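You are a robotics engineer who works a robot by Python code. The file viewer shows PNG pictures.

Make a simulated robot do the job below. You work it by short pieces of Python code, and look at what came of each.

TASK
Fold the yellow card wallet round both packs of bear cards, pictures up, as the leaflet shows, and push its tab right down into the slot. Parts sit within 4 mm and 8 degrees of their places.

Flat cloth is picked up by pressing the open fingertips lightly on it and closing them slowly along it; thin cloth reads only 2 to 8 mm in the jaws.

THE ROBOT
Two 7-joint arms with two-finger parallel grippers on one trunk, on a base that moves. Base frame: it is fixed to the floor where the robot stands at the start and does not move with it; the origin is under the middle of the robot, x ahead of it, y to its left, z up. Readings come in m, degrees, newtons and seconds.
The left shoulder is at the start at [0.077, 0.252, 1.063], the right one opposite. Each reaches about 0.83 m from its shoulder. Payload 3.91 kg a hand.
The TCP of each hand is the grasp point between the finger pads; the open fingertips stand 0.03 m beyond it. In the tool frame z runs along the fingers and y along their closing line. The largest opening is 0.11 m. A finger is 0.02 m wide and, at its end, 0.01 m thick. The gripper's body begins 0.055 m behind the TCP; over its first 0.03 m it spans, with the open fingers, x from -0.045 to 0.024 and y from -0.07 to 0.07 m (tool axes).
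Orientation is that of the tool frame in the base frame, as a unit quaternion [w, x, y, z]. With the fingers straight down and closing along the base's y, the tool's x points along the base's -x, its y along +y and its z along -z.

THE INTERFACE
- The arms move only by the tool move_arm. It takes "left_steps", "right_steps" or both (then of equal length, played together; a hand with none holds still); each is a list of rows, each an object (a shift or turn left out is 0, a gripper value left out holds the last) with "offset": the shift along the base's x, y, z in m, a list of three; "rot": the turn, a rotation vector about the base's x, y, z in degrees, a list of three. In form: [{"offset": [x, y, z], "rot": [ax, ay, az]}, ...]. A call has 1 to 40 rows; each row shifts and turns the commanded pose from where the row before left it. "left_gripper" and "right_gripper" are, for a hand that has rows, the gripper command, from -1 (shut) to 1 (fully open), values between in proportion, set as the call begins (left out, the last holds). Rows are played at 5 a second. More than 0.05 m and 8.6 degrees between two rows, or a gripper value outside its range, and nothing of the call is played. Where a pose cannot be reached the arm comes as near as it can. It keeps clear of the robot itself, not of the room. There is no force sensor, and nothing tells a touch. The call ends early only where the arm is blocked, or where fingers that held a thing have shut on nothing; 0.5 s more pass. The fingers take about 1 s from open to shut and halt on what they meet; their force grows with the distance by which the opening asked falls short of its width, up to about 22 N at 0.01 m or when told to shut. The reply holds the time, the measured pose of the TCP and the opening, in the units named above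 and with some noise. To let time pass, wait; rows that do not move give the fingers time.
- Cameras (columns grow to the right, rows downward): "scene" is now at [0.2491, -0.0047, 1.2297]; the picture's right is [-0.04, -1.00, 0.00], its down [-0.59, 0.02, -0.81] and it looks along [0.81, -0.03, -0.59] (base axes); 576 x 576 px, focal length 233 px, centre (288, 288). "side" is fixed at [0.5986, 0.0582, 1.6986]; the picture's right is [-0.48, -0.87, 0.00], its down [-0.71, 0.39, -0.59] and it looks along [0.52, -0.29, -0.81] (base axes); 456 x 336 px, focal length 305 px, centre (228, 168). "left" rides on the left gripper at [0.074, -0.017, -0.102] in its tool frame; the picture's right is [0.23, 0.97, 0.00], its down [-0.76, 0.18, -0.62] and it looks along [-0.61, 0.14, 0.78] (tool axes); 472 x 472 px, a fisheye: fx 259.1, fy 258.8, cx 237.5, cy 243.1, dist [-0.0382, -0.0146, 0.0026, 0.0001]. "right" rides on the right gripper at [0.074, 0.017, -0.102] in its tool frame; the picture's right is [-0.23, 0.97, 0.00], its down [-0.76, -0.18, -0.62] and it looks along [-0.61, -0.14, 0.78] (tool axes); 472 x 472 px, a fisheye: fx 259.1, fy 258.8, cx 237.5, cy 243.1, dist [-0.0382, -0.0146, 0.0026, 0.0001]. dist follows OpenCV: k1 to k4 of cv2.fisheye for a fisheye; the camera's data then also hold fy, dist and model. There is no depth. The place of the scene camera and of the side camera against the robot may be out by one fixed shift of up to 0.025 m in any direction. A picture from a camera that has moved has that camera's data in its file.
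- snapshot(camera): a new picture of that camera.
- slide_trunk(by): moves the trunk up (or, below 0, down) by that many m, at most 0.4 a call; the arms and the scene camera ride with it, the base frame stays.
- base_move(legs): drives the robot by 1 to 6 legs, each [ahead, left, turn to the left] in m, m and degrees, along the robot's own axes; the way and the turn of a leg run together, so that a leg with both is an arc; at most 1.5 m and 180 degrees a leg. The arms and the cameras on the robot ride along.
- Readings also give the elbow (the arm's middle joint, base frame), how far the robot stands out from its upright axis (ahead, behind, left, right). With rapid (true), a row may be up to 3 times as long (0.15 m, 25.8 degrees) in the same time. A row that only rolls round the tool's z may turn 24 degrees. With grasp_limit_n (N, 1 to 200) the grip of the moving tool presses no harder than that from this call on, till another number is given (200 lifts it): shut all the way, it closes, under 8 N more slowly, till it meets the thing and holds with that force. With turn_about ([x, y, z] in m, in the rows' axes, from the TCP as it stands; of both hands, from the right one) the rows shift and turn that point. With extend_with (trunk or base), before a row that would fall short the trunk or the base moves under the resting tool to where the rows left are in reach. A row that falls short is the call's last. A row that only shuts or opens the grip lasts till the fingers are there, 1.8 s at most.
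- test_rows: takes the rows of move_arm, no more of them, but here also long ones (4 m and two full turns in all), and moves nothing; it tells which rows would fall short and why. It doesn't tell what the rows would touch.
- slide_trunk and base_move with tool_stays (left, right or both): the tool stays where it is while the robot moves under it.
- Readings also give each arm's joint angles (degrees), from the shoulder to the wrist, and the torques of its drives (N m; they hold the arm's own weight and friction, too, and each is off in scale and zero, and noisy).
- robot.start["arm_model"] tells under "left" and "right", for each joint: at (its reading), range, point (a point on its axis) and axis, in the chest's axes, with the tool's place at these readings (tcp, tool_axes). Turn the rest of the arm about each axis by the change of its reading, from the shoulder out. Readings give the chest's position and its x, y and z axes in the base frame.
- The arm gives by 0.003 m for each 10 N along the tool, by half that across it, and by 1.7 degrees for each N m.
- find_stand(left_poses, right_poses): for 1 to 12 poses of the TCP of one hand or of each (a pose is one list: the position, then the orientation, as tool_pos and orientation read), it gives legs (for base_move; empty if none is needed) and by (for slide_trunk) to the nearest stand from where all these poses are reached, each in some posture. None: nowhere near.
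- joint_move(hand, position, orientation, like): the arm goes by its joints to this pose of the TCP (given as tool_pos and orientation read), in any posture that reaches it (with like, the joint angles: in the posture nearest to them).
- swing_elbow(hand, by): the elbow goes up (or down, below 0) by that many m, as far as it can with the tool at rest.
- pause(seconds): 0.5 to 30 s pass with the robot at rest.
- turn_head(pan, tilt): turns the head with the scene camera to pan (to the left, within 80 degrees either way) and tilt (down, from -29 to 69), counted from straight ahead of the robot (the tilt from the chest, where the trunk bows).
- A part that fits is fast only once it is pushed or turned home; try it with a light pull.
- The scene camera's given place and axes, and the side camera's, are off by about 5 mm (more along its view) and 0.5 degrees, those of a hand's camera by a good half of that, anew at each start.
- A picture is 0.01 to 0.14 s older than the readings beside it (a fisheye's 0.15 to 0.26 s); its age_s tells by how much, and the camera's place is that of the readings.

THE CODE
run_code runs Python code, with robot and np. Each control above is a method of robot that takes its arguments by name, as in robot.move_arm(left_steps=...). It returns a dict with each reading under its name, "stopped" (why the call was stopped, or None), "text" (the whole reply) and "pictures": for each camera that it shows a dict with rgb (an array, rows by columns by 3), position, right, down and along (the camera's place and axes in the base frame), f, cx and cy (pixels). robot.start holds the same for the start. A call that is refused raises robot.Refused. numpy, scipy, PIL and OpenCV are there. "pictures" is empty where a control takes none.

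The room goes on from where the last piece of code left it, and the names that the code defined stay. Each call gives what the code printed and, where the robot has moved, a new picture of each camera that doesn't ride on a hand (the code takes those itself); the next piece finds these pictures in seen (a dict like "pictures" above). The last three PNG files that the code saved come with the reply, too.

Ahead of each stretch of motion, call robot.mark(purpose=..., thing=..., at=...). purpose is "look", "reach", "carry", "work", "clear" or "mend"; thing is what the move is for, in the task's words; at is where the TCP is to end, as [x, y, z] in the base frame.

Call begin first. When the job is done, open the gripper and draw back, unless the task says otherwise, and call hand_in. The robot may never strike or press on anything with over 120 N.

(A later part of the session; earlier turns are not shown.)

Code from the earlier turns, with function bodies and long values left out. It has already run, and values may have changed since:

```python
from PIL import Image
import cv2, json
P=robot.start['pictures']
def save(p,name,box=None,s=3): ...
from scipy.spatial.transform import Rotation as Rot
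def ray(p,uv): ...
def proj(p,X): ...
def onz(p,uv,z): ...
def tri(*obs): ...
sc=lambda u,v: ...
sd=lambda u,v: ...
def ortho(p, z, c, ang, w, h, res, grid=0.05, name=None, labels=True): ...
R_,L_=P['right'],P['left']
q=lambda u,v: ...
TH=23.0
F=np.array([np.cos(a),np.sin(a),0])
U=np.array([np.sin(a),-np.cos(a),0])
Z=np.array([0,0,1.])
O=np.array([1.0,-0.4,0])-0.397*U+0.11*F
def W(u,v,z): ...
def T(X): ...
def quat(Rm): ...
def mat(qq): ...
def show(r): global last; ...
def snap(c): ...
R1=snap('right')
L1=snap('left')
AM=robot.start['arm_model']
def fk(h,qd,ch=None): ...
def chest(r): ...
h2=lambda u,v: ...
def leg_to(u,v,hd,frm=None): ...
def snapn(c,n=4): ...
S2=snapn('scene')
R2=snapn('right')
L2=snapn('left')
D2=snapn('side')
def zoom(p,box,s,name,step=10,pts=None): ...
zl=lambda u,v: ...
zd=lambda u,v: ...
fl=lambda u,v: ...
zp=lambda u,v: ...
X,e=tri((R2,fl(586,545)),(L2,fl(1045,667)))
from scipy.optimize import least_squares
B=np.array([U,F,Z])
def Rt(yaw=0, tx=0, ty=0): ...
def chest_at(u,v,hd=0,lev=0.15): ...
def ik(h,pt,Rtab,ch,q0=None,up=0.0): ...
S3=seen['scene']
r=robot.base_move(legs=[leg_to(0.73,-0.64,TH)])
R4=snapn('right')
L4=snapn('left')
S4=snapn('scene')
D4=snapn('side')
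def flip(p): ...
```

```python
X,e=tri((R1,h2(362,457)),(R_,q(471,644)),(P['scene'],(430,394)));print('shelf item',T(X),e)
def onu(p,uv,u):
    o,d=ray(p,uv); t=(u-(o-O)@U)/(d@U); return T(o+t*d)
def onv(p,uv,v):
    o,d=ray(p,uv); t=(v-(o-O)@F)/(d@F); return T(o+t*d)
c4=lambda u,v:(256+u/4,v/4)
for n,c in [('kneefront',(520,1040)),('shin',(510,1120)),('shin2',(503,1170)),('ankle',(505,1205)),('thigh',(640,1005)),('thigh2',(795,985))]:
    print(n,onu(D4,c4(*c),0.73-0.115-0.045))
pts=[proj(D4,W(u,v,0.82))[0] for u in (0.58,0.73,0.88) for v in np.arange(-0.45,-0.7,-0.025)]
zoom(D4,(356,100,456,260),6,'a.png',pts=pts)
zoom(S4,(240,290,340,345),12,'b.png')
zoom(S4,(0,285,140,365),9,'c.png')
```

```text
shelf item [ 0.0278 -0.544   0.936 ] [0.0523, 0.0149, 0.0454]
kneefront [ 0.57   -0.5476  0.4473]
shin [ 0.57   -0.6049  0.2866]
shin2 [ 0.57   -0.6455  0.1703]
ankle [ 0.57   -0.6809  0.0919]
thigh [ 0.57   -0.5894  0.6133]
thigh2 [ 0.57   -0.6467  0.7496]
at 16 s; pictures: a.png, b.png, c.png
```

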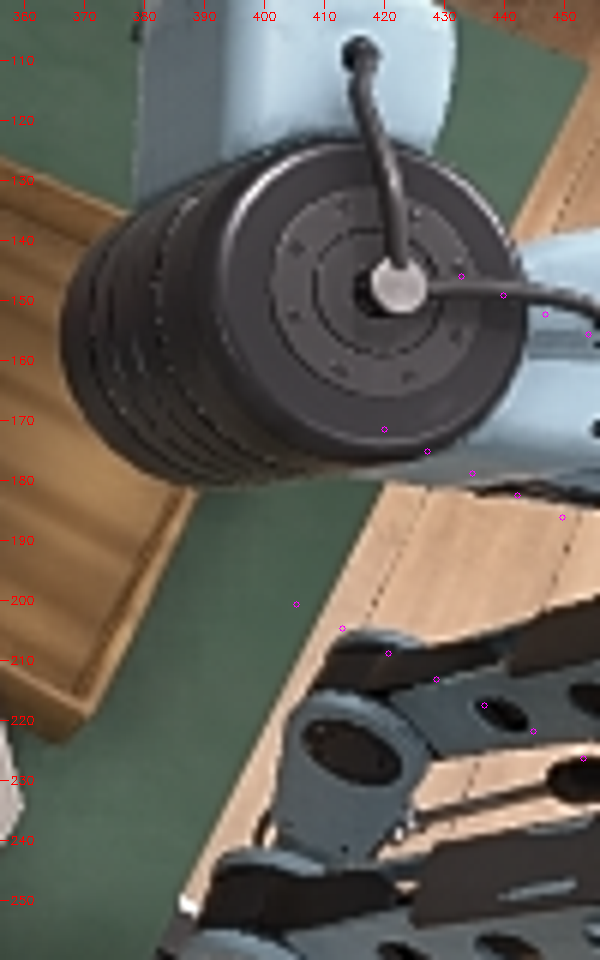

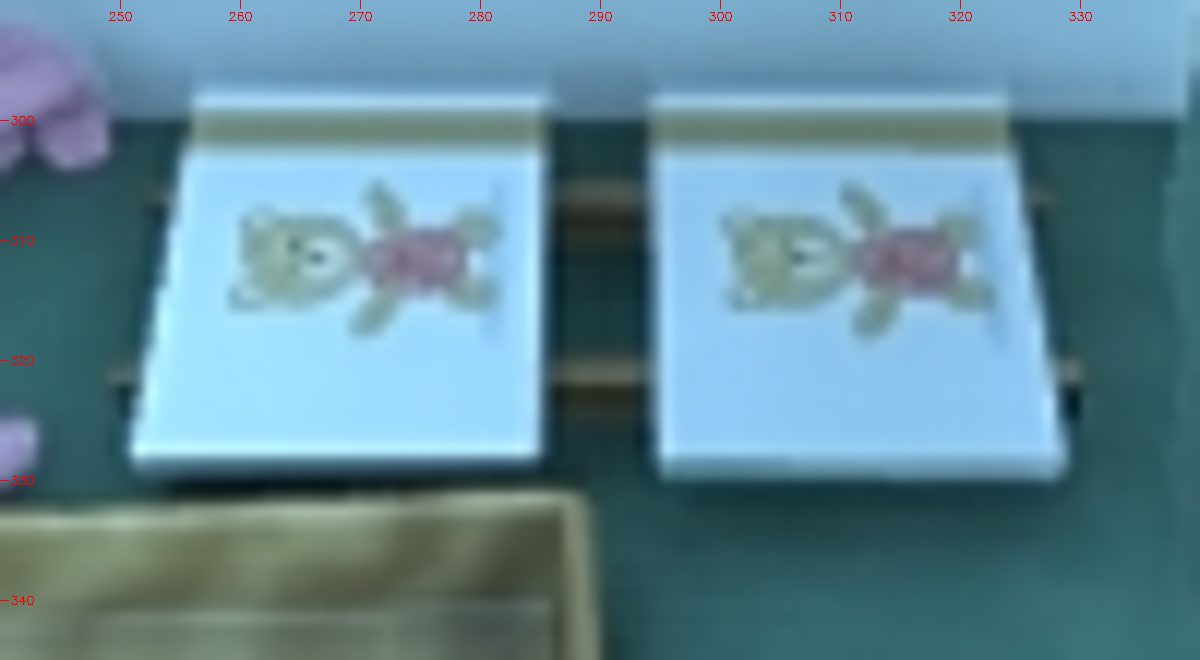

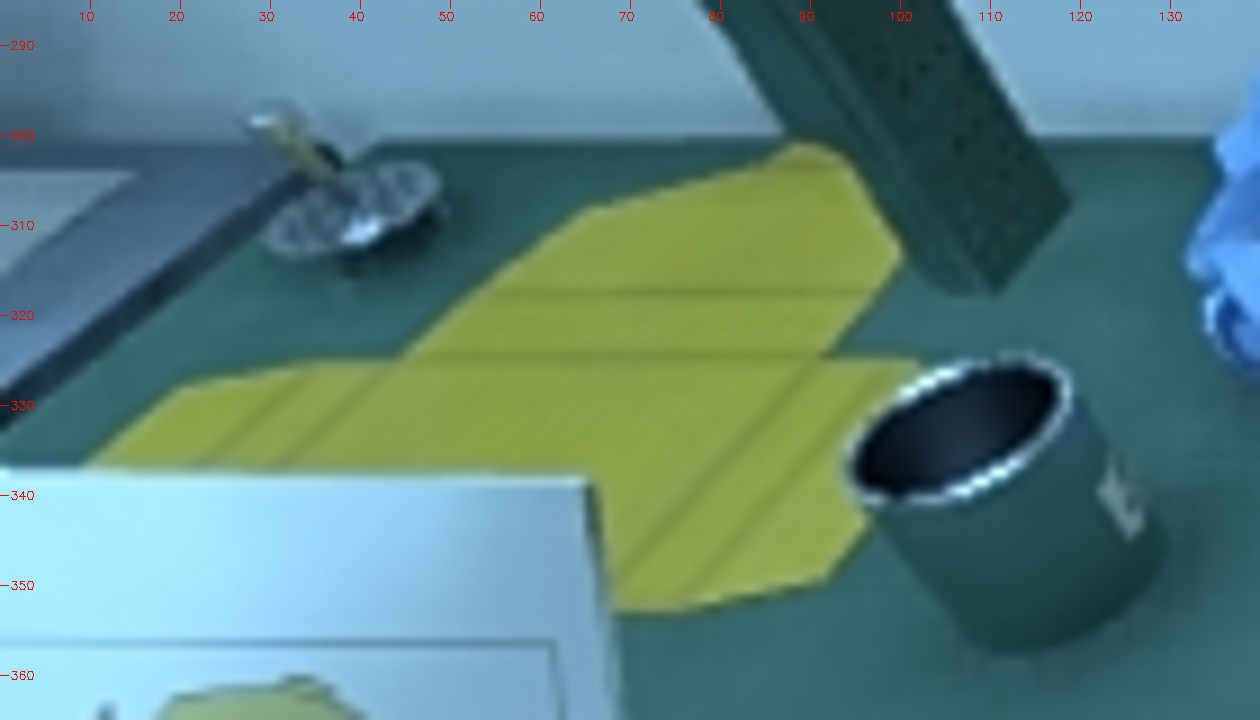

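```python
LA=np.array([-0.053,-0.367,0.82]); LB=np.array([0,0.152,0.268]); LW=0.423
def dleaf(X):
    X=np.atleast_2d(X)-LA; u=np.clip(X[:,0],0,LW); t=np.clip(X@LB/(LB@LB),0,1)
    return np.linalg.norm(X-u[:,None]*np.array([1,0,0])-t[:,None]*LB,axis=1)
def clear(pts):
    s,e,w=pts[1],pts[3],pts[5]; t=np.linspace(0,1,12)[:,None]
    return min((dleaf(s+(e-s)*t)-0.06).min(),(dleaf(e+(w-e)*t)-0.06).min(),dleaf(e)[0]-0.085,dleaf(w)[0]-0.075)
def chk(h,pt,Rm,ch,up=0.3,q0=None):
    x,ep,er,pts=ik(h,pt,Rm,ch,q0,up)
    print(h,np.round(pt,3),'q',x.round(0),'err',round(ep,4),round(er,1),'elb',pts[3].round(2),'clr',round(clear(pts),3)); return x
ZT=0.815
for bv in (-0.57,-0.55):
  for lev in (0.15,0.08):
    print('packs',bv,lev); ch=chest_at(0.73,bv,0,lev)
    for tx in (0,10):
        Rm=Rt(0,tx); chk('left',np.array([0.66,0.09,0.843])-0.03*Rm[:,2],Rm,ch)
for bu in (0.05,0.0,-0.05):
    print('wallet',bu); ch=chest_at(bu,-0.55,0,0.15)
    for h in ('left','right'): chk(h,(0,0.01,ZT+0.032),Rt(-90),ch)
```

```text
packs -0.57 0.15
left [0.66  0.09  0.873] q [  92.  -11.  -91.   11.  -95.   73. -158.] err 0.0153 4.0 elb [ 0.57 -0.22  1.14] clr 0.12
left [0.66  0.085 0.873] q [  97.   -5. -117.   27.  -76.   62. -147.] err 0.0 0.0 elb [ 0.53 -0.21  1.15] clr 0.092
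packs -0.57 0.08
left [0.66  0.09  0.873] q [ 112.   -6. -121.   25.  -63.   76. -151.] err 0.0 0.0 elb [ 0.54 -0.19  1.12] clr 0.09
left [0.66  0.085 0.873] q [ 119.    3. -124.   52.  -71.   61. -135.] err 0.0 0.0 elb [ 0.49 -0.18  1.16] clr 0.056
packs -0.55 0.15
left [0.66  0.09  0.873] q [  92.  -11.  -89.   11.  -96.   75. -158.] err 0.0051 1.3 elb [ 0.57 -0.21  1.14] clr 0.123
left [0.66  0.085 0.873] q [ 102.   -0. -123.   43.  -75.   57. -137.] err 0.0 0.0 elb [ 0.5  -0.19  1.18] clr 0.079
packs -0.55 0.08
left [0.66  0.09  0.873] q [ 118.   -1. -125.   42.  -60.   70. -144.] err 0.0 0.0 elb [ 0.51 -0.16  1.15] clr 0.074
left [0.66  0.085 0.873] q [ 119.    7. -120.   61.  -78.   62. -128.] err 0.0 0.0 elb [ 0.46 -0.16  1.16] clr 0.047
wallet 0.05
left [0.    0.01  0.847] q [ 118.   -2. -147.   84.  -93.   31. -172.] err 0.0294 19.6 elb [-0.18 -0.19  1.26] clr 0.041
right [0.    0.01  0.847] q [  95.  -16. -119.   30.  -73.   68.  -45.] err 0.0 0.0 elb [ 0.19 -0.21  1.14] clr -0.029
wallet 0.0
left [0.    0.01  0.847] q [ 116.   -7. -145.   79.  -90.   33. -172.] err 0.0312 20.2 elb [-0.19 -0.19  1.25] clr 0.04
right [0.    0.01  0.847] q [ 103.   -8. -130.   47.  -63.   60.  -42.] err 0.0 0.0 elb [ 0.18 -0.19  1.18] clr 0.01
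wallet -0.05
left [0.    0.01  0.847] q [ 112.  -10. -139.   73.  -90.   38. -172.] err 0.0345 21.1 elb [-0.22 -0.19  1.23] clr 0.04
right [0.    0.01  0.847] q [ 103.    2. -125.   56.  -71.   59.  -40.] err 0.0001 0.0 elb [ 0.19 -0.18  1.19] clr 0.017
at 16 s; pictures: none, as the robot has not moved
```

```python
from scipy.spatial.transform import Slerp
def state(n=3):
    rs=[robot.snapshot(camera='side') for _ in range(n)]
    o={}
    for h in ('left','right'):
        o[h]=(T(np.mean([x[h+'_tool_pos'] for x in rs],0)), B@Rot.from_matrix([mat(x[h+'_orientation']) for x in rs]).mean().as_matrix())
    return o
CMD={}
def sync(*hs):
    s=state(4)
    for h in hs or ('left','right'): CMD[h]=s[h]
def path(start,wps,vs,ws,n=None,ease=True):
    ps=[start]+list(wps)
    c=[0]
    for (p0,r0),(p1,r1) in zip(ps[:-1],ps[1:]):
        c.append(c[-1]+max(np.linalg.norm(np.array(p1)-p0)/vs,np.degrees(Rot.from_matrix(r1@r0.T).magnitude())/ws,1e-6))
    c=np.array(c); need=int(np.ceil(c[-1]))+(2 if ease and c[-1]>1.5 else 0)
    if n is None: return max(need,1)
    w=np.ones(n)
    if ease and n>=4 and n>=c[-1]+2: w[0]=w[-1]=0.35; w[1]=w[-2]=0.75
    s=np.clip(np.cumsum(w)/w.sum()*c[-1],0,c[-1])
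    P_=np.array([p for p,_ in ps],float); sl=Slerp(c,Rot.from_matrix([r for _,r in ps]))
    return [(np.array([np.interp(x,c,P_[:,k]) for k in range(3)]),sl(x).as_matrix()) for x in s]
def rows(start,seq):
    out=[];p0,r0=start
    for p,r in seq:
        out.append({'offset':[float(x) for x in B.T@(p-p0)],'rot':[float(x) for x in B.T@Rot.from_matrix(r@r0.T).as_rotvec(degrees=True)]}); p0,r0=p,r
    return out
def go(left=None,right=None,vs=0.04,ws=8.3,test=False,lg=None,rg=None,ease=True,quiet=False,**kw):
    H={h:(w if isinstance(w,list) else [w]) for h,w in (('left',left),('right',right)) if w is not None}
    n=max(path(CMD[h],w,vs,ws,None,ease) for h,w in H.items())
    seq={h:path(CMD[h],w,vs,ws,n,ease) for h,w in H.items()}
    rw={h:rows(CMD[h],seq[h]) for h in H}
    if test:
        print(n,robot.test_rows(**{h+'_steps':rw[h][:40] for h in H})['text']); return
    for i in range(0,n,40):
        a={h+'_steps':rw[h][i:i+40] for h in H}; a.update(kw)
        if lg is not None: a['left_gripper']=float(np.clip(lg/0.055-1,-1,1))
        if rg is not None: a['right_gripper']=float(np.clip(rg/0.055-1,-1,1))
        r=robot.move_arm(**a)
        for h in H: CMD[h]=seq[h][min(i+40,n)-1]
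        if r['stopped']: print(r['text']); break
    global last; last=r
    if not quiet: show(r)
    for h in H: print(h,'cmd',CMD[h][0],'meas-cmd mm',((T(r[h+'_tool_pos'])-CMD[h][0])*1000).round(1))
    return r
def tipat(p,Rm,y=0,x=0): return (np.array(p,float)-Rm@np.array([x,y,0.03]),Rm)
r=robot.base_move(legs=[leg_to(0.73,-0.562,TH)]);show(r)
sync()
RL=Rt(180,8);RR=Rt(0,8)
wl=[(np.array([0.60,-0.12,1.09]),Rt(90,4)),tipat((0.66,0.082,0.905),RL)]
wr=[tipat((0.92,-0.0,0.97),RR)]
go(wl,wr,test=True)
```

```text
stopped: None  t 17.2
left T [ 0.561  -0.1633  1.1945] w 0.11 x [-0.001 -1.    -0.002] z [-0.002  0.002 -1.   ] elb [ 0.298 -0.245  1.246]
   q [109.0, 37.5, -63.3, 112.4, -76.3, 115.2, -101.5] tq [16.07, -1.03, 7.11, 0.64, 0.01, 0.3, 0.09]
right T [ 0.8596 -0.2182  1.2117] w 0.1096 x [-0.001 -1.    -0.004] z [ 0.001  0.004 -1.   ] elb [ 1.131 -0.23   1.261]
   q [111.4, 31.3, -60.8, 118.9, -69.5, 115.1, -86.8] tq [14.82, -0.29, 7.25, -1.26, -0.05, -0.05, -0.02]
base [ 0.7264 -0.5586] 23.0 trunk [-0.475, 0.04] out [0.441, 0.28, 0.508, 0.477] chest [ 0.7289 -0.5465  1.2258] [0.258, 0.1087, 0.96]
Traceback (most recent call last):
  File "code18", line 49, in <module>
    sync()
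    ~~~~^^
  File "code18", line 10, in sync
    s=state(4)
  File "code18", line 6, in state
    o[h]=(T(np.mean([x[h+'_tool_pos'] for x in rs],0)), B@Rot.from_matrix([mat(x[h+'_orientation']) for x in rs]).mean().as_matrix())
                     ~^^^^^^^^^^^^^^^
KeyError: 'left_tool_pos'
at 17 s; pictures: scene, side
```

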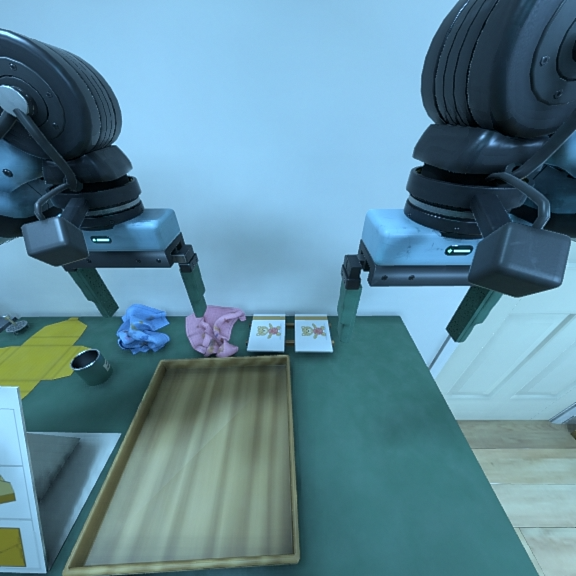

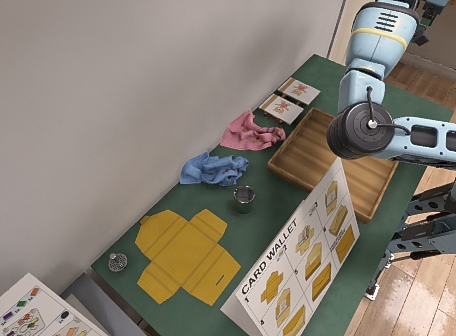

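```python
def sync(*hs):
    for h in hs or ('left','right'): CMD[h]=(T(last[h+'_tool_pos']),B@mat(last[h+'_orientation']))
sync()
R5=snapn('right');L5=snapn('left');S5=snapn('scene');D5=snapn('side')
print(robot.snapshot(camera='left')['text'])
print([snap('left')['position'] for _ in range(4)])
def top(p,z,u,v,w,h,res,grid,name=None): return ortho(p,z,W(u,v,0)[:2],TH,w,h,res,grid,name)
Image.fromarray(np.vstack([top(p,0.85,0.73,0.09,0.4,0.2,0.0004,0.02) for p in (L5,R5)])).save('a.png')
RL=Rt(180,8);RR=Rt(0,8)
wl=[(np.array([0.61,-0.06,1.08]),Rt(90,4)),tipat((0.66,0.082,0.905),RL)]
wr=[tipat((0.92,-0.0,0.97),RR)]
go(wl,wr,test=True)
```

```text
taken
[array([ 0.9522, -0.6163,  1.2964]), array([ 0.9522, -0.6163,  1.2964]), array([ 0.9522, -0.6163,  1.2964]), array([ 0.9522, -0.6163,  1.2964])]
24 every row is in reach
at 17 s; pictures: scene, side, a.png
```

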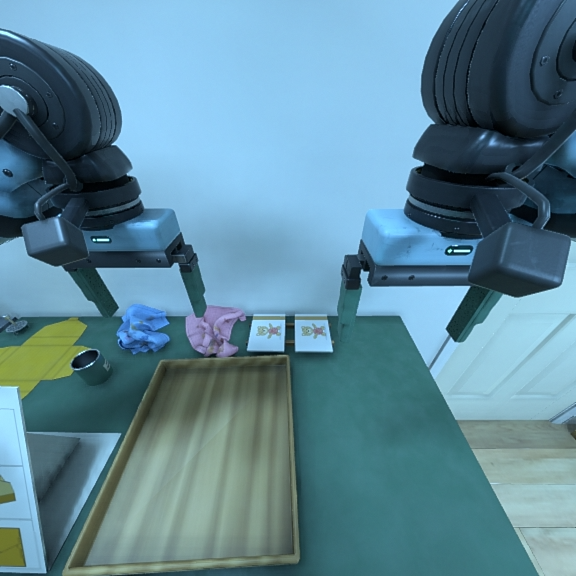

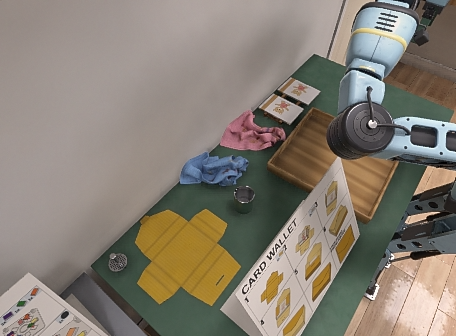

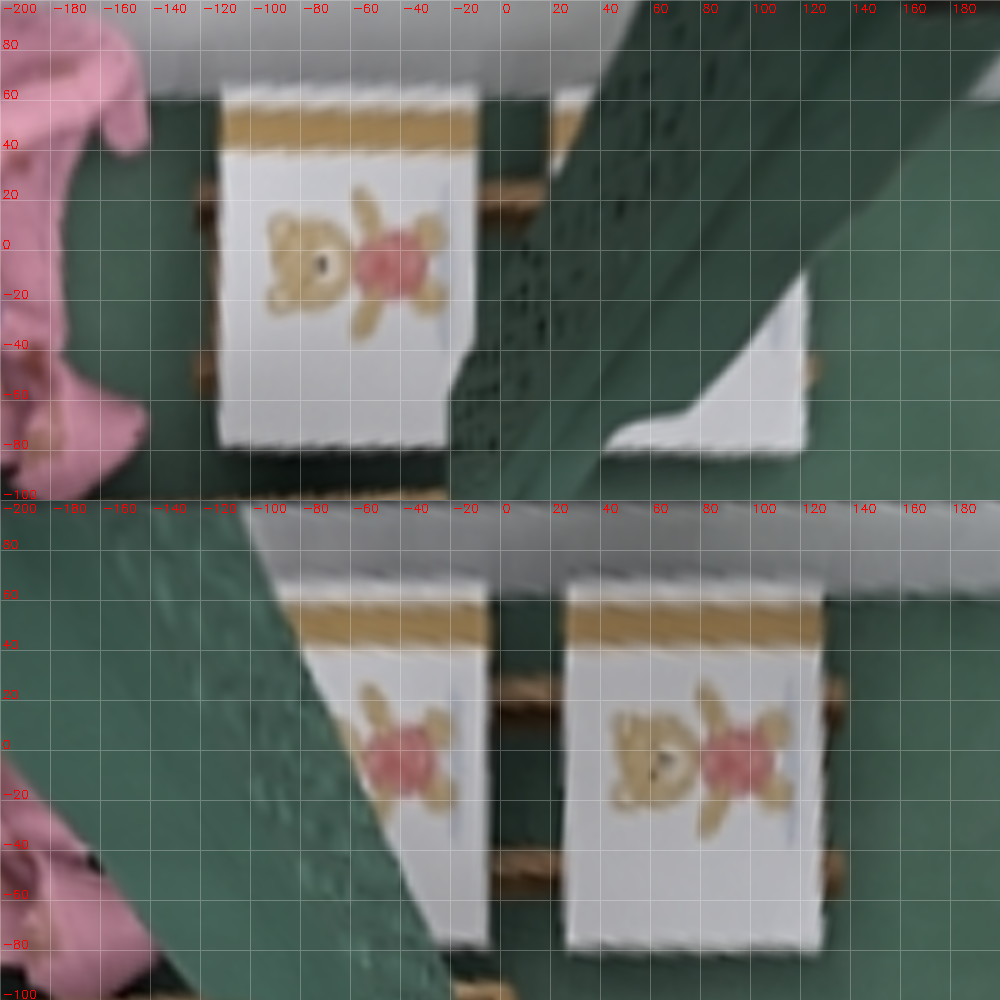

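```python
wl=[(np.array([0.62,-0.05,1.07]),Rt(90,4)),tipat((0.671,0.082,0.89),RL)]
wr=[tipat((0.88,0.02,0.94),RR)]
robot.mark(purpose='reach',thing='first pack of bear cards',at=list(W(0.671,0.085,0.863)))
r=go(wl,wr)
R6=snapn('right');L6=snapn('left')
save(L6,'a.png',None,2.5);save(flip(R6),'b.png',None,2.5)
```

```text
stopped: None  t 22.5
left T [0.6694 0.0787 0.9207] w 0.11 x [-0.     0.99   0.138] z [-0.     0.138 -0.99 ] elb [ 0.495 -0.194  1.162]
   q [96.0, 2.1, -92.7, 41.9, -99.9, 74.5, 41.7] tq [22.46, -1.99, 5.25, 2.28, 0.0, 0.28, 0.13]
right T [0.879  0.0174 0.9704] w 0.1096 x [ 0.    -0.991 -0.135] z [ 0.005  0.135 -0.991] elb [ 1.103 -0.215  1.184]
   q [99.2, 26.4, -90.0, 79.1, -101.9, 81.3, -126.6] tq [19.84, -0.01, 8.49, 0.63, -0.19, -0.17, 0.01]
base [ 0.7264 -0.5583] 23.0 trunk [-0.475, 0.04] out [0.722, 0.28, 0.312, 0.44] chest [ 0.7306 -0.545   1.2264] [0.2561, 0.108, 0.9606]
left cmd [0.671  0.0778 0.9197] meas-cmd mm [-1.6  0.8  1. ]
right cmd [0.88   0.0158 0.9697] meas-cmd mm [-1.   1.6  0.7]
at 22 s; pictures: scene, side, a.png, b.png
```

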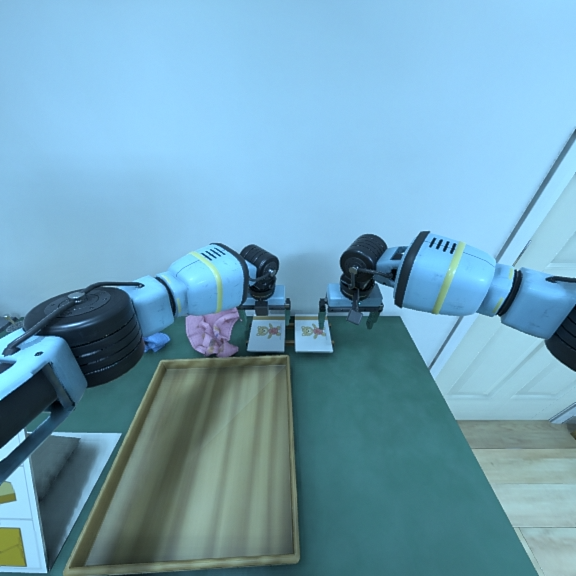

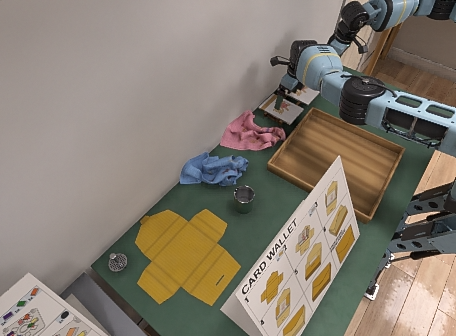

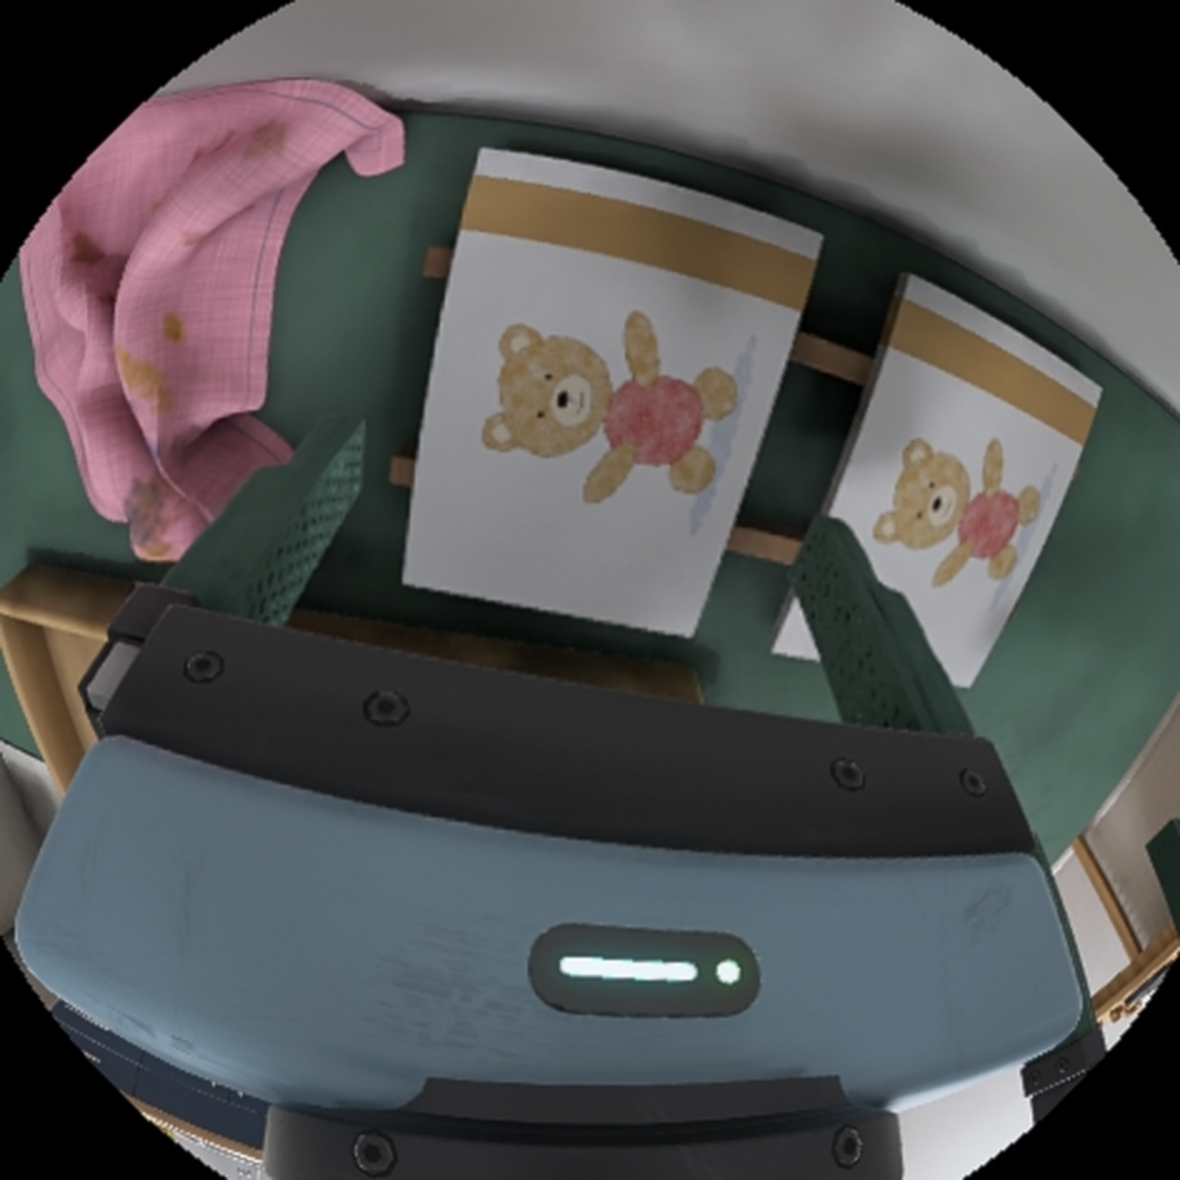

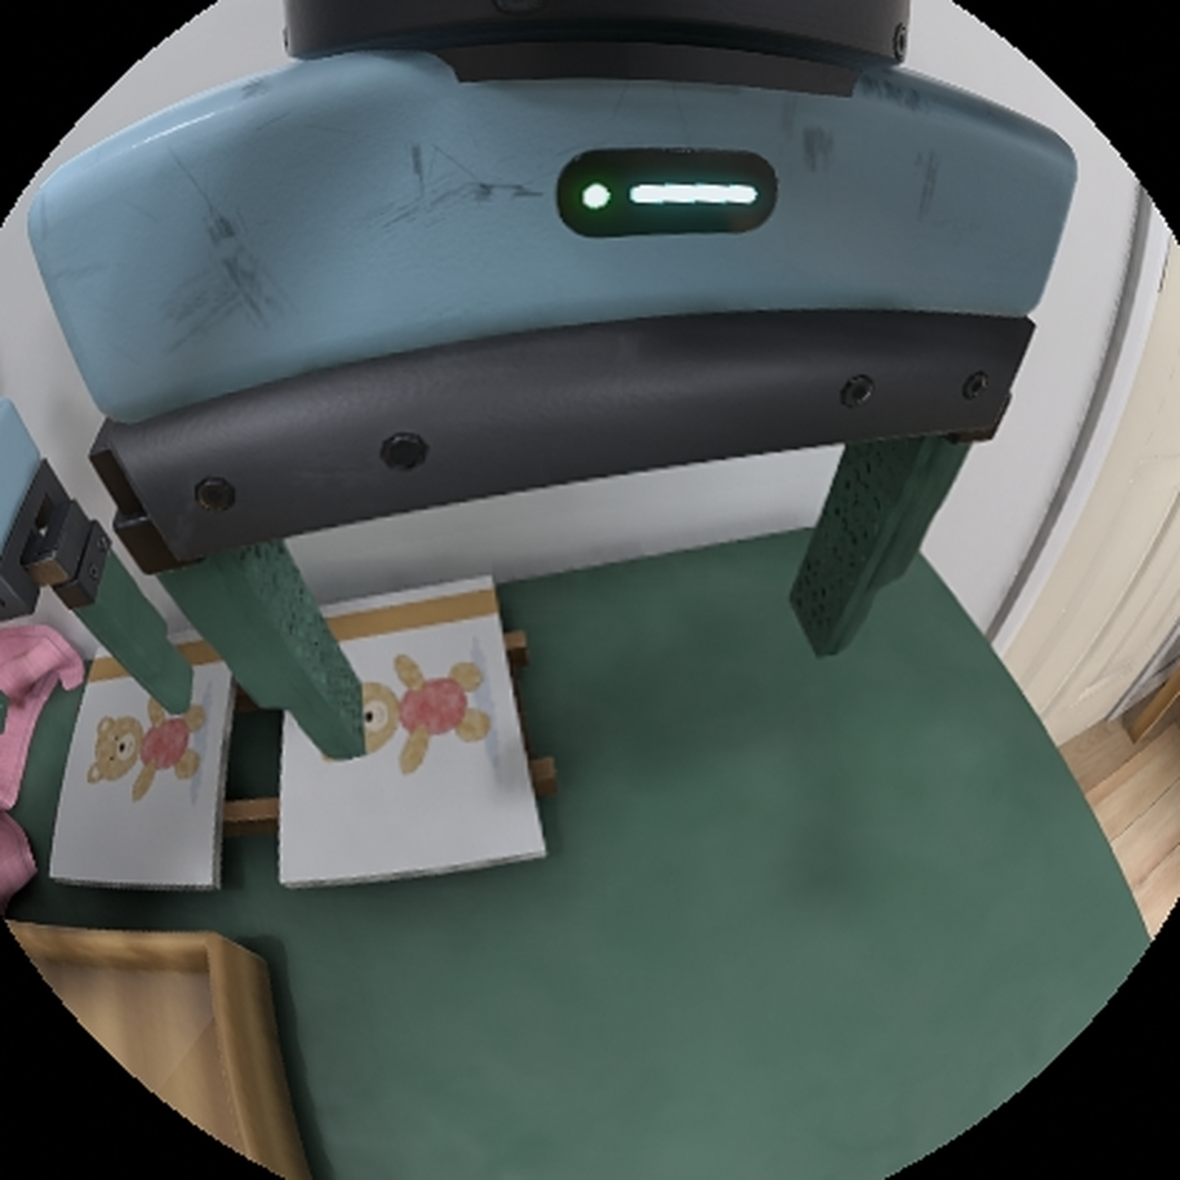

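```python
def camtool(p,r,h):
    Rm=mat(r[h+'_orientation']); t=np.array(r[h+'_tool_pos'])
    return Rm.T@(p['position']-t), Rm.T@np.array([p['right'],p['down'],p['along']]).T
for h,ps in (('left',[(L_,robot.start),(L6,last)]),('right',[(R_,robot.start),(R6,last)])):
    for p,rr in ps: print(h,*[x.round(4).tolist() for x in camtool(p,rr,h)])
def orth(M):
    u,s,vt=np.linalg.svd(M); return u@vt
CT={'left':(np.array([0.074,-0.0173,-0.102]),orth(np.array([[0.2278,0.9737,0],[-0.7617,0.1782,-0.6229],[-0.6065,0.1419,0.7823]]).T)),
    'right':(np.array([0.074,0.0173,-0.102]),orth(np.array([[-0.2278,0.9737,0],[-0.7617,-0.1782,-0.6229],[-0.6065,-0.1419,0.7823]]).T))}
def toolcam(p,h):
    o=dict(p); t,Rm=CT[h]; o.update(position=t,right=Rm[:,0],down=Rm[:,1],along=Rm[:,2]); return o
tips=np.array([[x,y,z] for y in(-0.055,0.055,-0.065,0.065) for x in (-0.01,0.01) for z in (0.03,0.0)])
def gam(p,g=0.6):
    o=dict(p); o['rgb']=(255*(p['rgb']/255.)**g).astype(np.uint8); return o
def multi(items,name,cols=2):
    ims=[]
    for p,box,s,pts in items:
        zoom(p,box,s,'tmp.jpg' if False else '/tmp/z.bmp',pts=pts); ims.append(np.array(Image.open('/tmp/z.bmp')))
    while len(ims)%cols: ims.append(ims[-1]*0)
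    Image.fromarray(np.vstack([np.hstack(ims[i:i+cols]) for i in range(0,len(ims),cols)])).save(name)
pl=proj(toolcam(L_,'left'),tips);pr=proj(toolcam(R_,'right'),tips)
multi([(gam(L4),(100,150,170,220),9,pl),(gam(L1),(300,190,370,260),9,pl),(gam(R_),(100,195,170,265),9,pr),(gam(R2),(310,155,380,225),9,pr)],'a.png')
```

```text
left [0.0742, -0.0179, -0.102] [[0.2283, -0.7616, -0.6065], [0.9736, 0.1795, 0.1411], [0.0013, -0.6227, 0.7825]]
left [0.0747, -0.0174, -0.1006] [[0.2288, -0.7597, -0.6087], [0.9735, 0.1795, 0.1419], [0.0015, -0.6251, 0.7806]]
right [0.0724, 0.0184, -0.1032] [[-0.2274, -0.7618, -0.6065], [0.9738, -0.1789, -0.1403], [-0.0016, -0.6225, 0.7826]]
right [0.0727, 0.018, -0.1025] [[-0.2263, -0.762, -0.6068], [0.9741, -0.1778, -0.1399], [-0.0013, -0.6228, 0.7825]]
at 22 s; pictures: a.png
```

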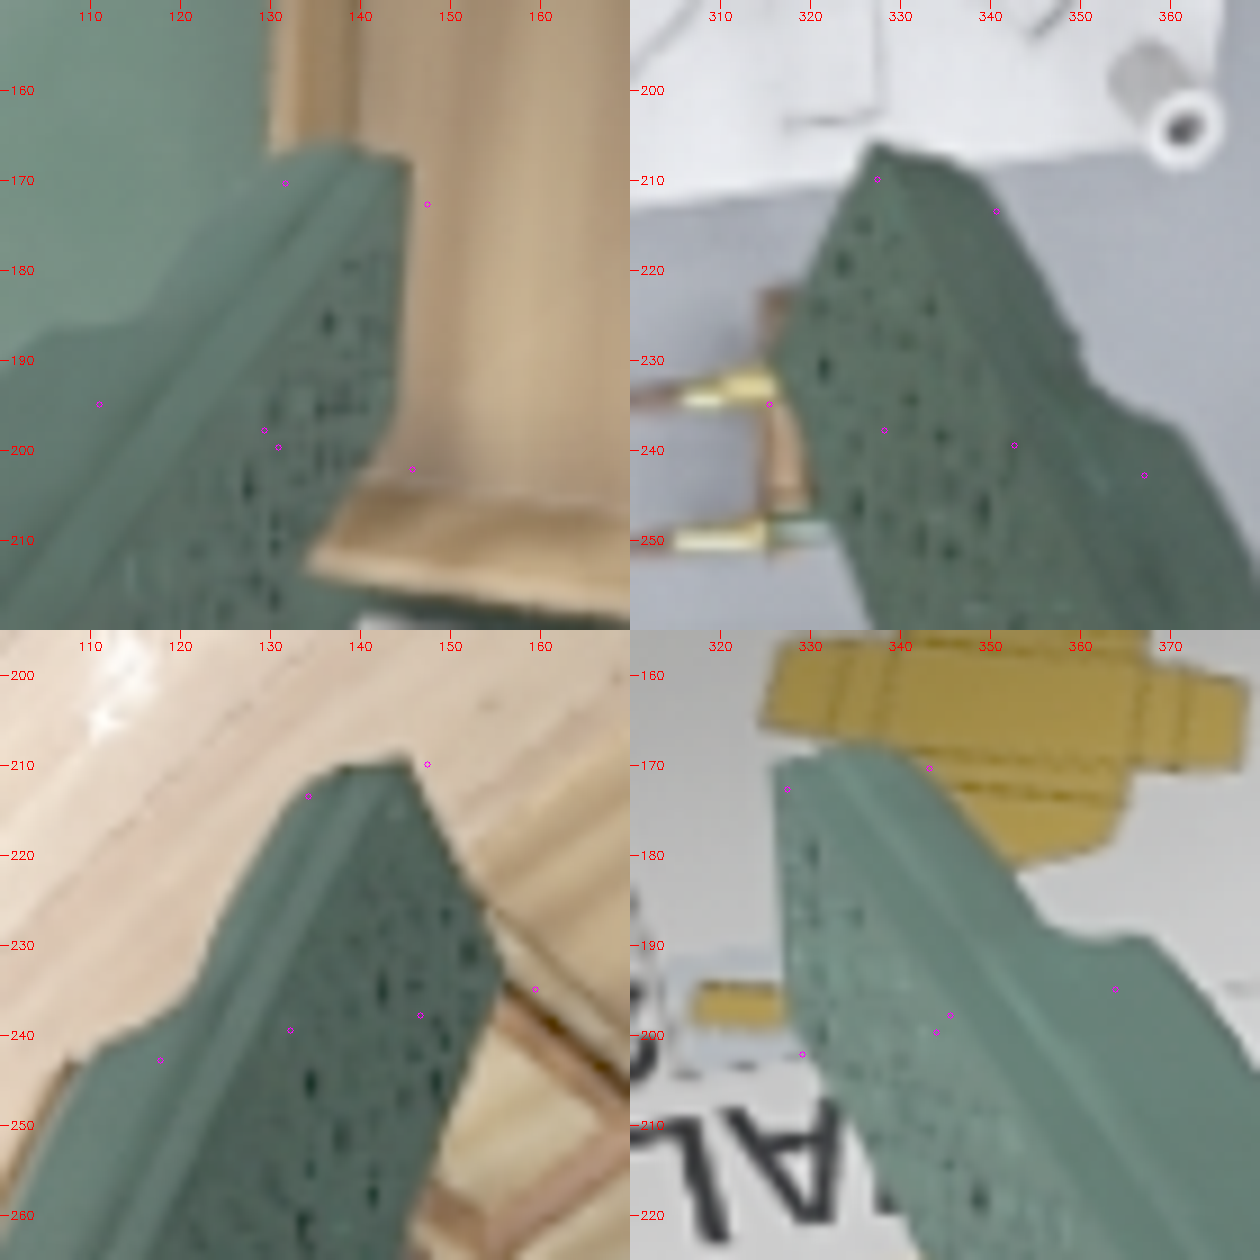

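```python
PIC={'L0':(L_,'left'),'R0':(R_,'right'),'L1':(L1,'left'),'R1':(R1,'right'),'L2':(L2,'left'),'R2':(R2,'right'),'L4':(L4,'left'),'R4':(R4,'right'),'L5':(L5,'left'),'R5':(R5,'right'),'L6':(L6,'left'),'R6':(R6,'right'),'D':(D2,'side'),'S0':(P['scene'],'scene'),'S2':(S2,'scene'),'S4':(S4,'scene'),'S5':(S5,'scene')}
CAL={k:np.zeros(6) for k in ('left','right','side','scene')}
def cor(p,d):
    M=orth(np.array([p['right'],p['down'],p['along']]).T); o=dict(p)
    M2=M@cv2.Rodrigues(np.radians(d[3:]))[0]
    o.update(position=p['position']+M@d[:3]/1000,right=M2[:,0],down=M2[:,1],along=M2[:,2]); return o
FING={'left':[((.01,-.055,.03),(145.8,168.0)),((-.01,-.055,.03),(143.7,197.7)),((.01,.055,.03),(327.0,205.6)),((-.01,.055,.03),(315.5,230.7))],
'right':[((.01,-.0548,.03),(144.9,208.5)),((-.01,-.0548,.03),(156.3,233.3)),((.01,.0548,.03),(325.6,169.9)),((-.01,.0548,.03),(327.3,199.2))]}
OBS={'p1BL':{'L6':q(479,148)},'p1BR':{'L6':q(824,236)},'p1FR':{'L6':q(693,637),'R6':fl(216,886)},'p1FL':{'L6':q(402,582),'R6':fl(50,877)},
'p2BL':{'L6':q(910,273)},'p2BR':{'L6':q(1103,387),'R6':fl(491,576)},'p2FR':{'L6':q(970,687),'R6':fl(546,852)},'p2FL':{'L6':q(778,653),'R6':fl(280,883)},
'n1':{'L6':q(563,399),'R6':fl(123,747)},'n2':{'L6':q(937,504),'R6':fl(369,716)},
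'leafBL':{'R0':q(722,643),'R1':h2(558,428),'L0':q(177,543),'L1':h2(205,363),'R2':fl(322,991),'L2':fl(667,1042),'S2':(218+62/5.5,328+928/5.5)},
'ff':{'L2':zl(609,214),'D':sd(637,918),'S0':sc(314,524)},'baseFL':{'L2':zl(611,513),'D':zd(706,678),'S0':sc(250,460)},'flapF':{'L2':zl(818,582),'D':zd(557,801),'S0':sc(157,474)},
'flapB':{'L2':zl(773,799),'D':zd(398,654),'S0':sc(131,424),'S2':(205+172/9,285+430/9),'S4':(178/9,285+386/9)},'baseBL':{'L2':zl(571,793),'D':zd(502,497),'S2':(205+362/9,285+402/9),'S4':(402/9,285+358/9)},
'baseBR':{'D':zd(759,224),'S2':(205+783/9,285+384/9),'S4':(820/9,285+357/9),'R2':fl(425,546)},
'leafTL':{'R2':fl(128,652),'D':sd(706,880),'S2':(218+20/5.5,328+45/5.5),'S0':sc(360,160)},
'leafTR':{'L4':fl(196,622),'D':sd(1018,466),'S2':(218+1366/5.5,328+14/5.5),'S0':sc(955,82),'S4':(588/9,285+481/9)},
'tableBL':{'S2':(205+118/9,285+192/9),'D':zd(76,535),'S0':sc(42,370),'S4':(376/9,285+143/9)}}
def match(ref,p,Xt,half=0.02,srch=0.016,res=0.0004):
    a=top(ref,Xt[2],Xt[0],Xt[1],2*half,2*half,res,0); b=top(p,Xt[2],Xt[0],Xt[1],2*(half+srch),2*(half+srch),res,0)
    f=lambda im:cv2.GaussianBlur(im[...,2].astype(np.float32),(0,0),2)
    m=cv2.matchTemplate(f(b),f(a),cv2.TM_CCOEFF_NORMED); _,mx,_,(x,y)=cv2.minMaxLoc(m)
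    du=(x-(m.shape[1]-1)/2)*res; dv=-(y-(m.shape[0]-1)/2)*res
    return proj(p,W(Xt[0]+du,Xt[1]+dv,Xt[2]))[0],mx
for nm,uv in (('b1',q(655,420)),('b2',q(988,525))):
    OBS[nm]={'L6':uv}; Xt=T(onz(L6,uv,0.842))
    for k in ('L4','R4','L5','R5','R6','D','S4','S5'):
        m,sc_=match(L6,PIC[k][0],Xt); print(nm,k,round(sc_,2),end='; ')
        if sc_>0.88: OBS[nm][k]=tuple(m)
def BA(verbose=True):
    names=[n for n in OBS if len(OBS[n])>1]; ks=list(PIC); cs=list(CAL)
    X0=[T(tri(*[(PIC[k][0],uv) for k,uv in OBS[n].items()])[0])*1000 for n in names]
    x0=np.r_[np.zeros(6*len(cs)+6*len(ks)),np.ravel(X0)]
    def un(x):
        C={c:x[6*i:6*i+6] for i,c in enumerate(cs)}; o=6*len(cs)
        K={k:x[o+6*i:o+6*i+6] for i,k in enumerate(ks)}; return C,K,x[o+6*len(ks):].reshape(-1,3)/1000
    def res(x):
        C,K,X=un(x); out=[]
        cams={k:cor(PIC[k][0],C[PIC[k][1]]+K[k]) for k in ks}
        for n,Xt in zip(names,X):
            for k,uv in OBS[n].items(): out.append((proj(cams[k],W(*Xt))[0]-uv)/0.4)
        for h in FING:
            c=cor(toolcam(L_,h),C[h])
            for Xf,uv in FING[h]: out.append((proj(c,np.array(Xf))[0]-uv)/0.7)
        for c in cs: out.append(C[c]/(np.array([2.5,2.5,3,.3,.3,.3]) if c in FING else np.array([12,12,12,.5,.5,.5])))
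        for k in ks: out.append(K[k]/np.array([.6,.6,.6,.08,.08,.08]))
        return np.concatenate(out)
    s=least_squares(res,x0,loss='soft_l1',f_scale=2,max_nfev=25); C,K,X=un(s.x); CAL.update(C)
    if verbose:
        print('\ncost',s.cost,len(s.fun)-len(x0)); [print(c,C[c].round(2)) for c in cs]; [print(n,x) for n,x in zip(names,X)]; [print(k,K[k].round(2)) for k in ks if np.abs(K[k][:3]).max()>0.6]
    return dict(zip(names,X)),{k:cor(PIC[k][0],C[PIC[k][1]]+K[k]) for k in ks}
PT,CAM=BA()
```

```text
b1 L4 0.93; b1 R4 0.91; b1 L5 0.95; b1 R5 0.75; b1 R6 0.89; b1 D 0.89; b1 S4 0.92; b1 S5 0.94; b2 L4 0.31; b2 R4 0.95; b2 L5 0.25; b2 R5 0.96; b2 R6 1.0; b2 D 0.7; b2 S4 0.93; b2 S5 0.95; 
cost 34.4169568812726 99
left [ 0.87  2.6   1.65  0.02 -0.07  0.03]
right [1.48 1.55 1.49 0.19 0.02 0.15]
side [-1.54  2.52 26.1  -0.11  0.27 -0.16]
scene [ 7.41 11.8  14.53  0.19 -0.49  0.09]
p1FR [0.7226 0.0216 0.8401]
p1FL [0.6182 0.0227 0.841 ]
p2BR [0.8579 0.1668 0.8408]
p2FR [0.8578 0.0209 0.8407]
p2FL [0.7551 0.0219 0.8424]
n1 [0.6595 0.095  0.8417]
n2 [0.7948 0.0943 0.8414]
leafBL [-0.0507 -0.3657  0.8214]
ff [-0.0556 -0.1532  0.8212]
baseFL [-0.0698 -0.0568  0.8227]
flapF [-0.137 -0.043  0.82 ]
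flapB [-0.1371  0.0442  0.8198]
baseBL [-0.069   0.0584  0.8185]
baseBR [0.085  0.0583 0.8194]
leafTL [-0.048  -0.2152  1.0836]
leafTR [ 0.3712 -0.2216  1.084 ]
tableBL [-0.1853  0.1829  0.816 ]
b1 [0.6877 0.0945 0.8414]
b2 [0.8224 0.0935 0.8414]
R6 [ 0.39 -0.63 -0.05  0.05  0.05 -0.02]
at 22 s; pictures: none, as the robot has not moved
```

```python
def shot(c,n=3): return cor(snapn(c,n),CAL[c])
L6c=cor(L6,CAL['left']);R6c=cor(R6,CAL['right'])
Image.fromarray(np.vstack([top(p,0.8413,0.74,0.095,0.3,0.18,0.00025,0.01) for p in (L6c,R6c)])).save('a.png')
for n in ('p1BL','p1BR','p1FR','p1FL'): print(n,T(onz(L6c,OBS[n]['L6'],0.8413)))
pts=[proj(R6c,W(u,0.0213,0.8413-d))[0] for u in (0.70,0.7226,0.755,0.78) for d in (0,0.004,0.008)]
pl=[proj(L6c,W(0.7545,v,0.8413-d))[0] for v in (0.167,0.15,0.13,0.11) for d in (0,0.004,0.008)]
multi([(gam(R6c),(340,95,400,135),12,pts),(gam(L6c),(330,105,390,145),12,pl)],'b.png')
```

```text
p1BL [0.619  0.1666 0.8413]
p1BR [0.7222 0.1662 0.8413]
p1FR [0.7218 0.0223 0.8413]
p1FL [0.6182 0.0231 0.8413]
at 22 s; pictures: a.png, b.png
```

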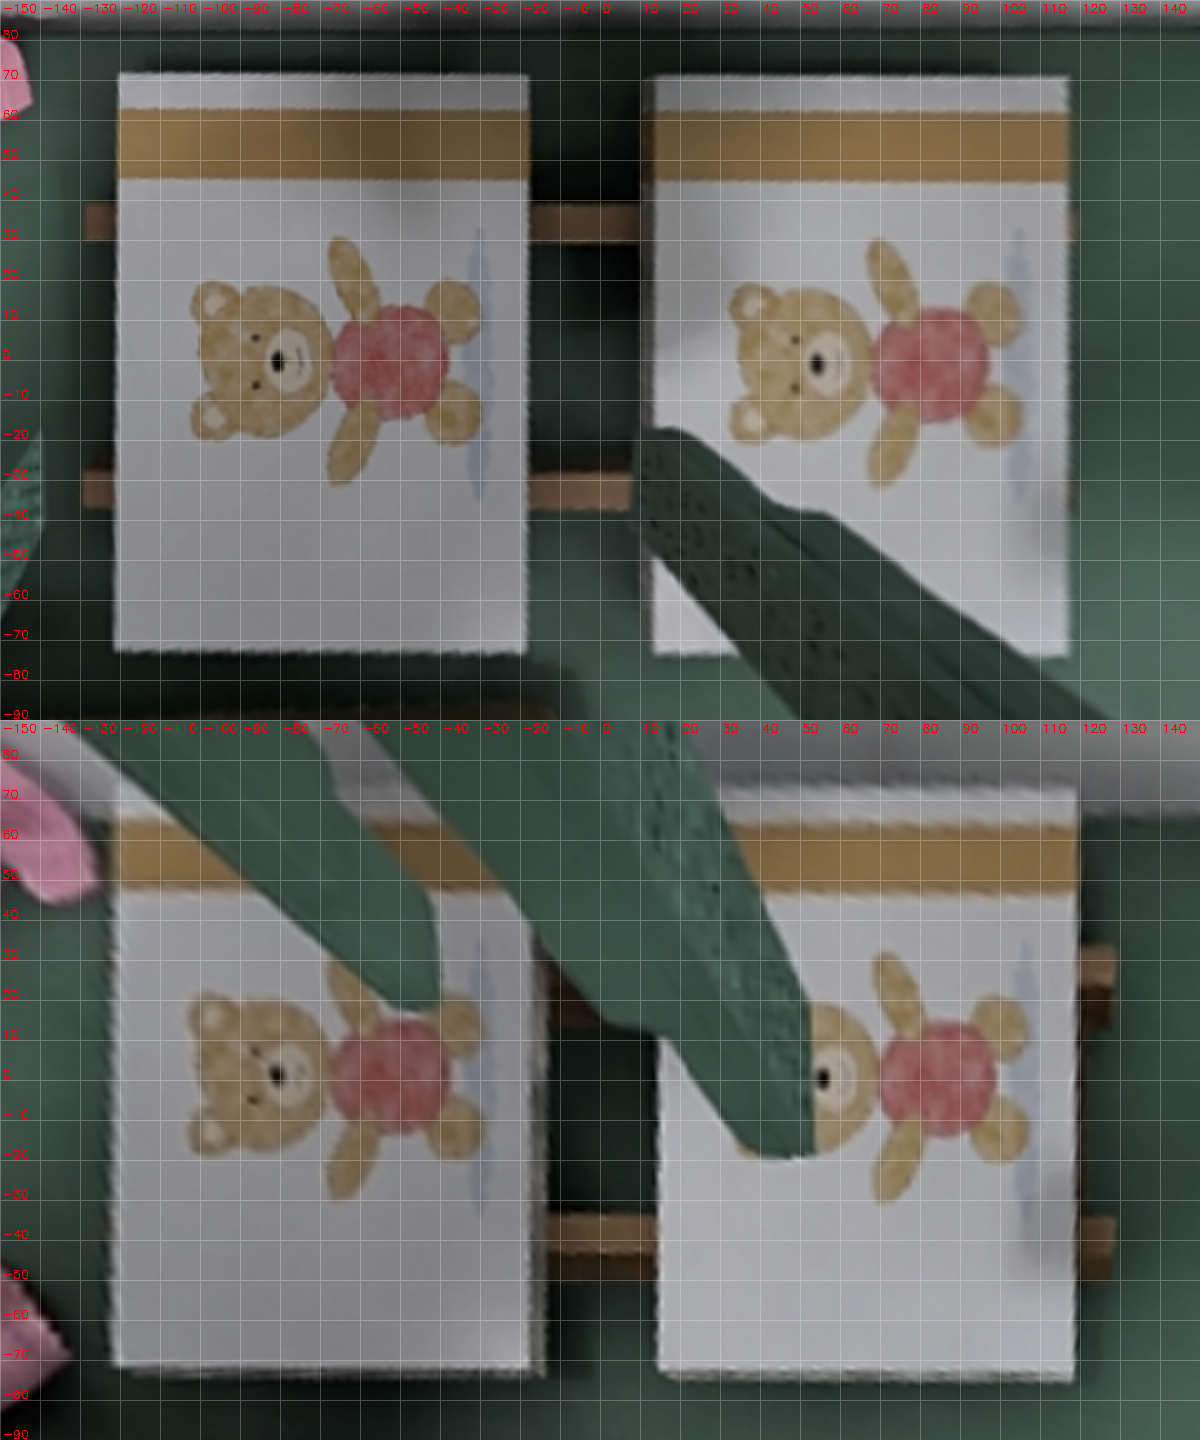

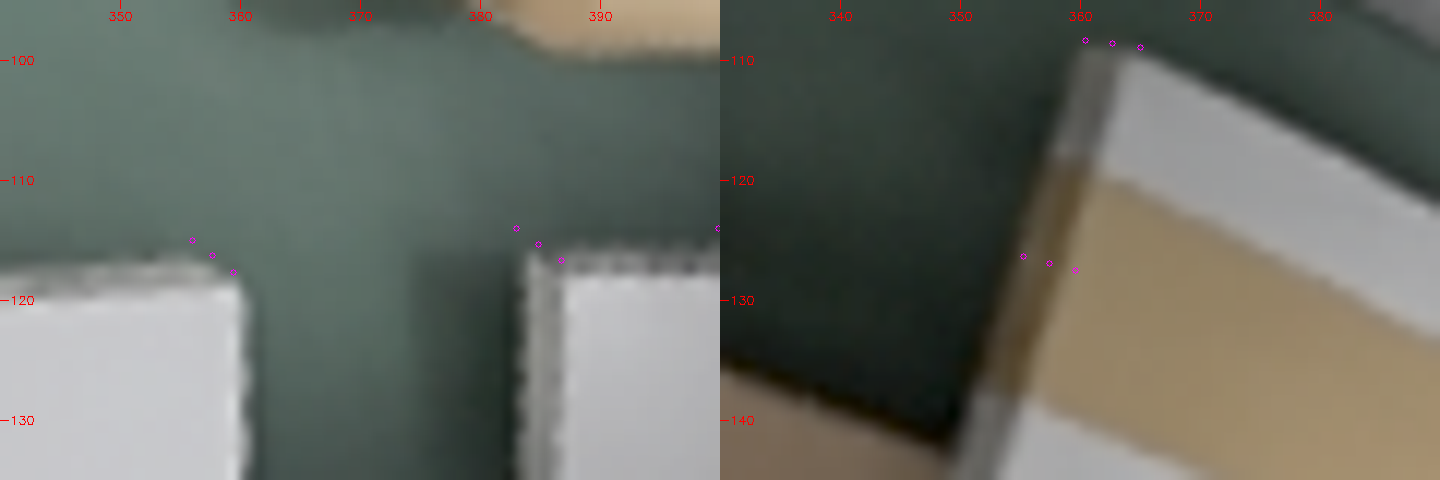

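```python
def toolfrom(p,h):
    # tool pose (table axes) from an uncorrected hand picture
    t,Rc=CT[h]; Rm=orth(np.array([p['right'],p['down'],p['along']]).T)@Rc.T
    return T(p['position']-Rm@t),B@Rm
def look(h,z,u,v,w,hh,res,grid=0.01,width=None,name=None,g=0.8):
    p=snapn(h,3); t,Rm=toolfrom(p,h); pc=cor(p,CAL[h])
    im=top(gam(pc,g),z,u,v,w,hh,res,grid); ww=(width if width is not None else last[h+'_gripper_width'])/2
    for s in (-1,1):
        c=np.array([t+Rm@np.array([x,s*y,0.03]) for x,y in ((.01,ww),(-.01,ww),(-.01,ww+.01),(.01,ww+.01))])
        px=np.c_[(c[:,0]-u)/res+im.shape[1]/2,im.shape[0]/2-(c[:,1]-v)/res].round().astype(np.int32)
        cv2.polylines(im,[px],True,(255,0,255),1); print('finger',s,c[:2].mean(0))
    if name: Image.fromarray(im).save(name)
    return pc
RL=Rt(179.7,8)
r=go(tipat((0.6715,0.087,0.848),RL),vs=0.02)
L7=look('left',0.8413,0.67,0.09,0.18,0.17,0.0002,name='a.png')
```

```text
stopped: None  t 24.0
left T [0.6709 0.0845 0.879 ] w 0.11 x [0.002 0.99  0.138] z [-0.     0.138 -0.99 ] elb [ 0.525 -0.205  1.137]
   q [92.1, -2.7, -93.0, 31.1, -100.2, 70.3, 36.2] tq [22.29, -1.76, 3.71, 2.31, -0.05, 0.18, 0.17]
right T [0.879  0.0176 0.9704] w 0.1096 x [ 0.001 -0.99  -0.138] z [ 0.004  0.138 -0.99 ] elb [ 1.103 -0.215  1.184]
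   q [99.2, 26.4, -90.0, 79.0, -101.9, 81.3, -126.6] tq [20.0, 0.19, 8.67, 0.9, -0.1, -0.1, -0.05]
base [ 0.7264 -0.5583] 23.0 trunk [-0.475, 0.04] out [0.727, 0.28, 0.31, 0.44] chest [ 0.7305 -0.5451  1.2263] [0.2561, 0.1081, 0.9606]
left cmd [0.6715 0.0828 0.8777] meas-cmd mm [-0.6  1.7  1.3]
finger -1 [0.6147 0.0882 0.8488]
finger 1 [0.7247 0.0881 0.8486]
at 24 s; pictures: scene, side, a.png
```

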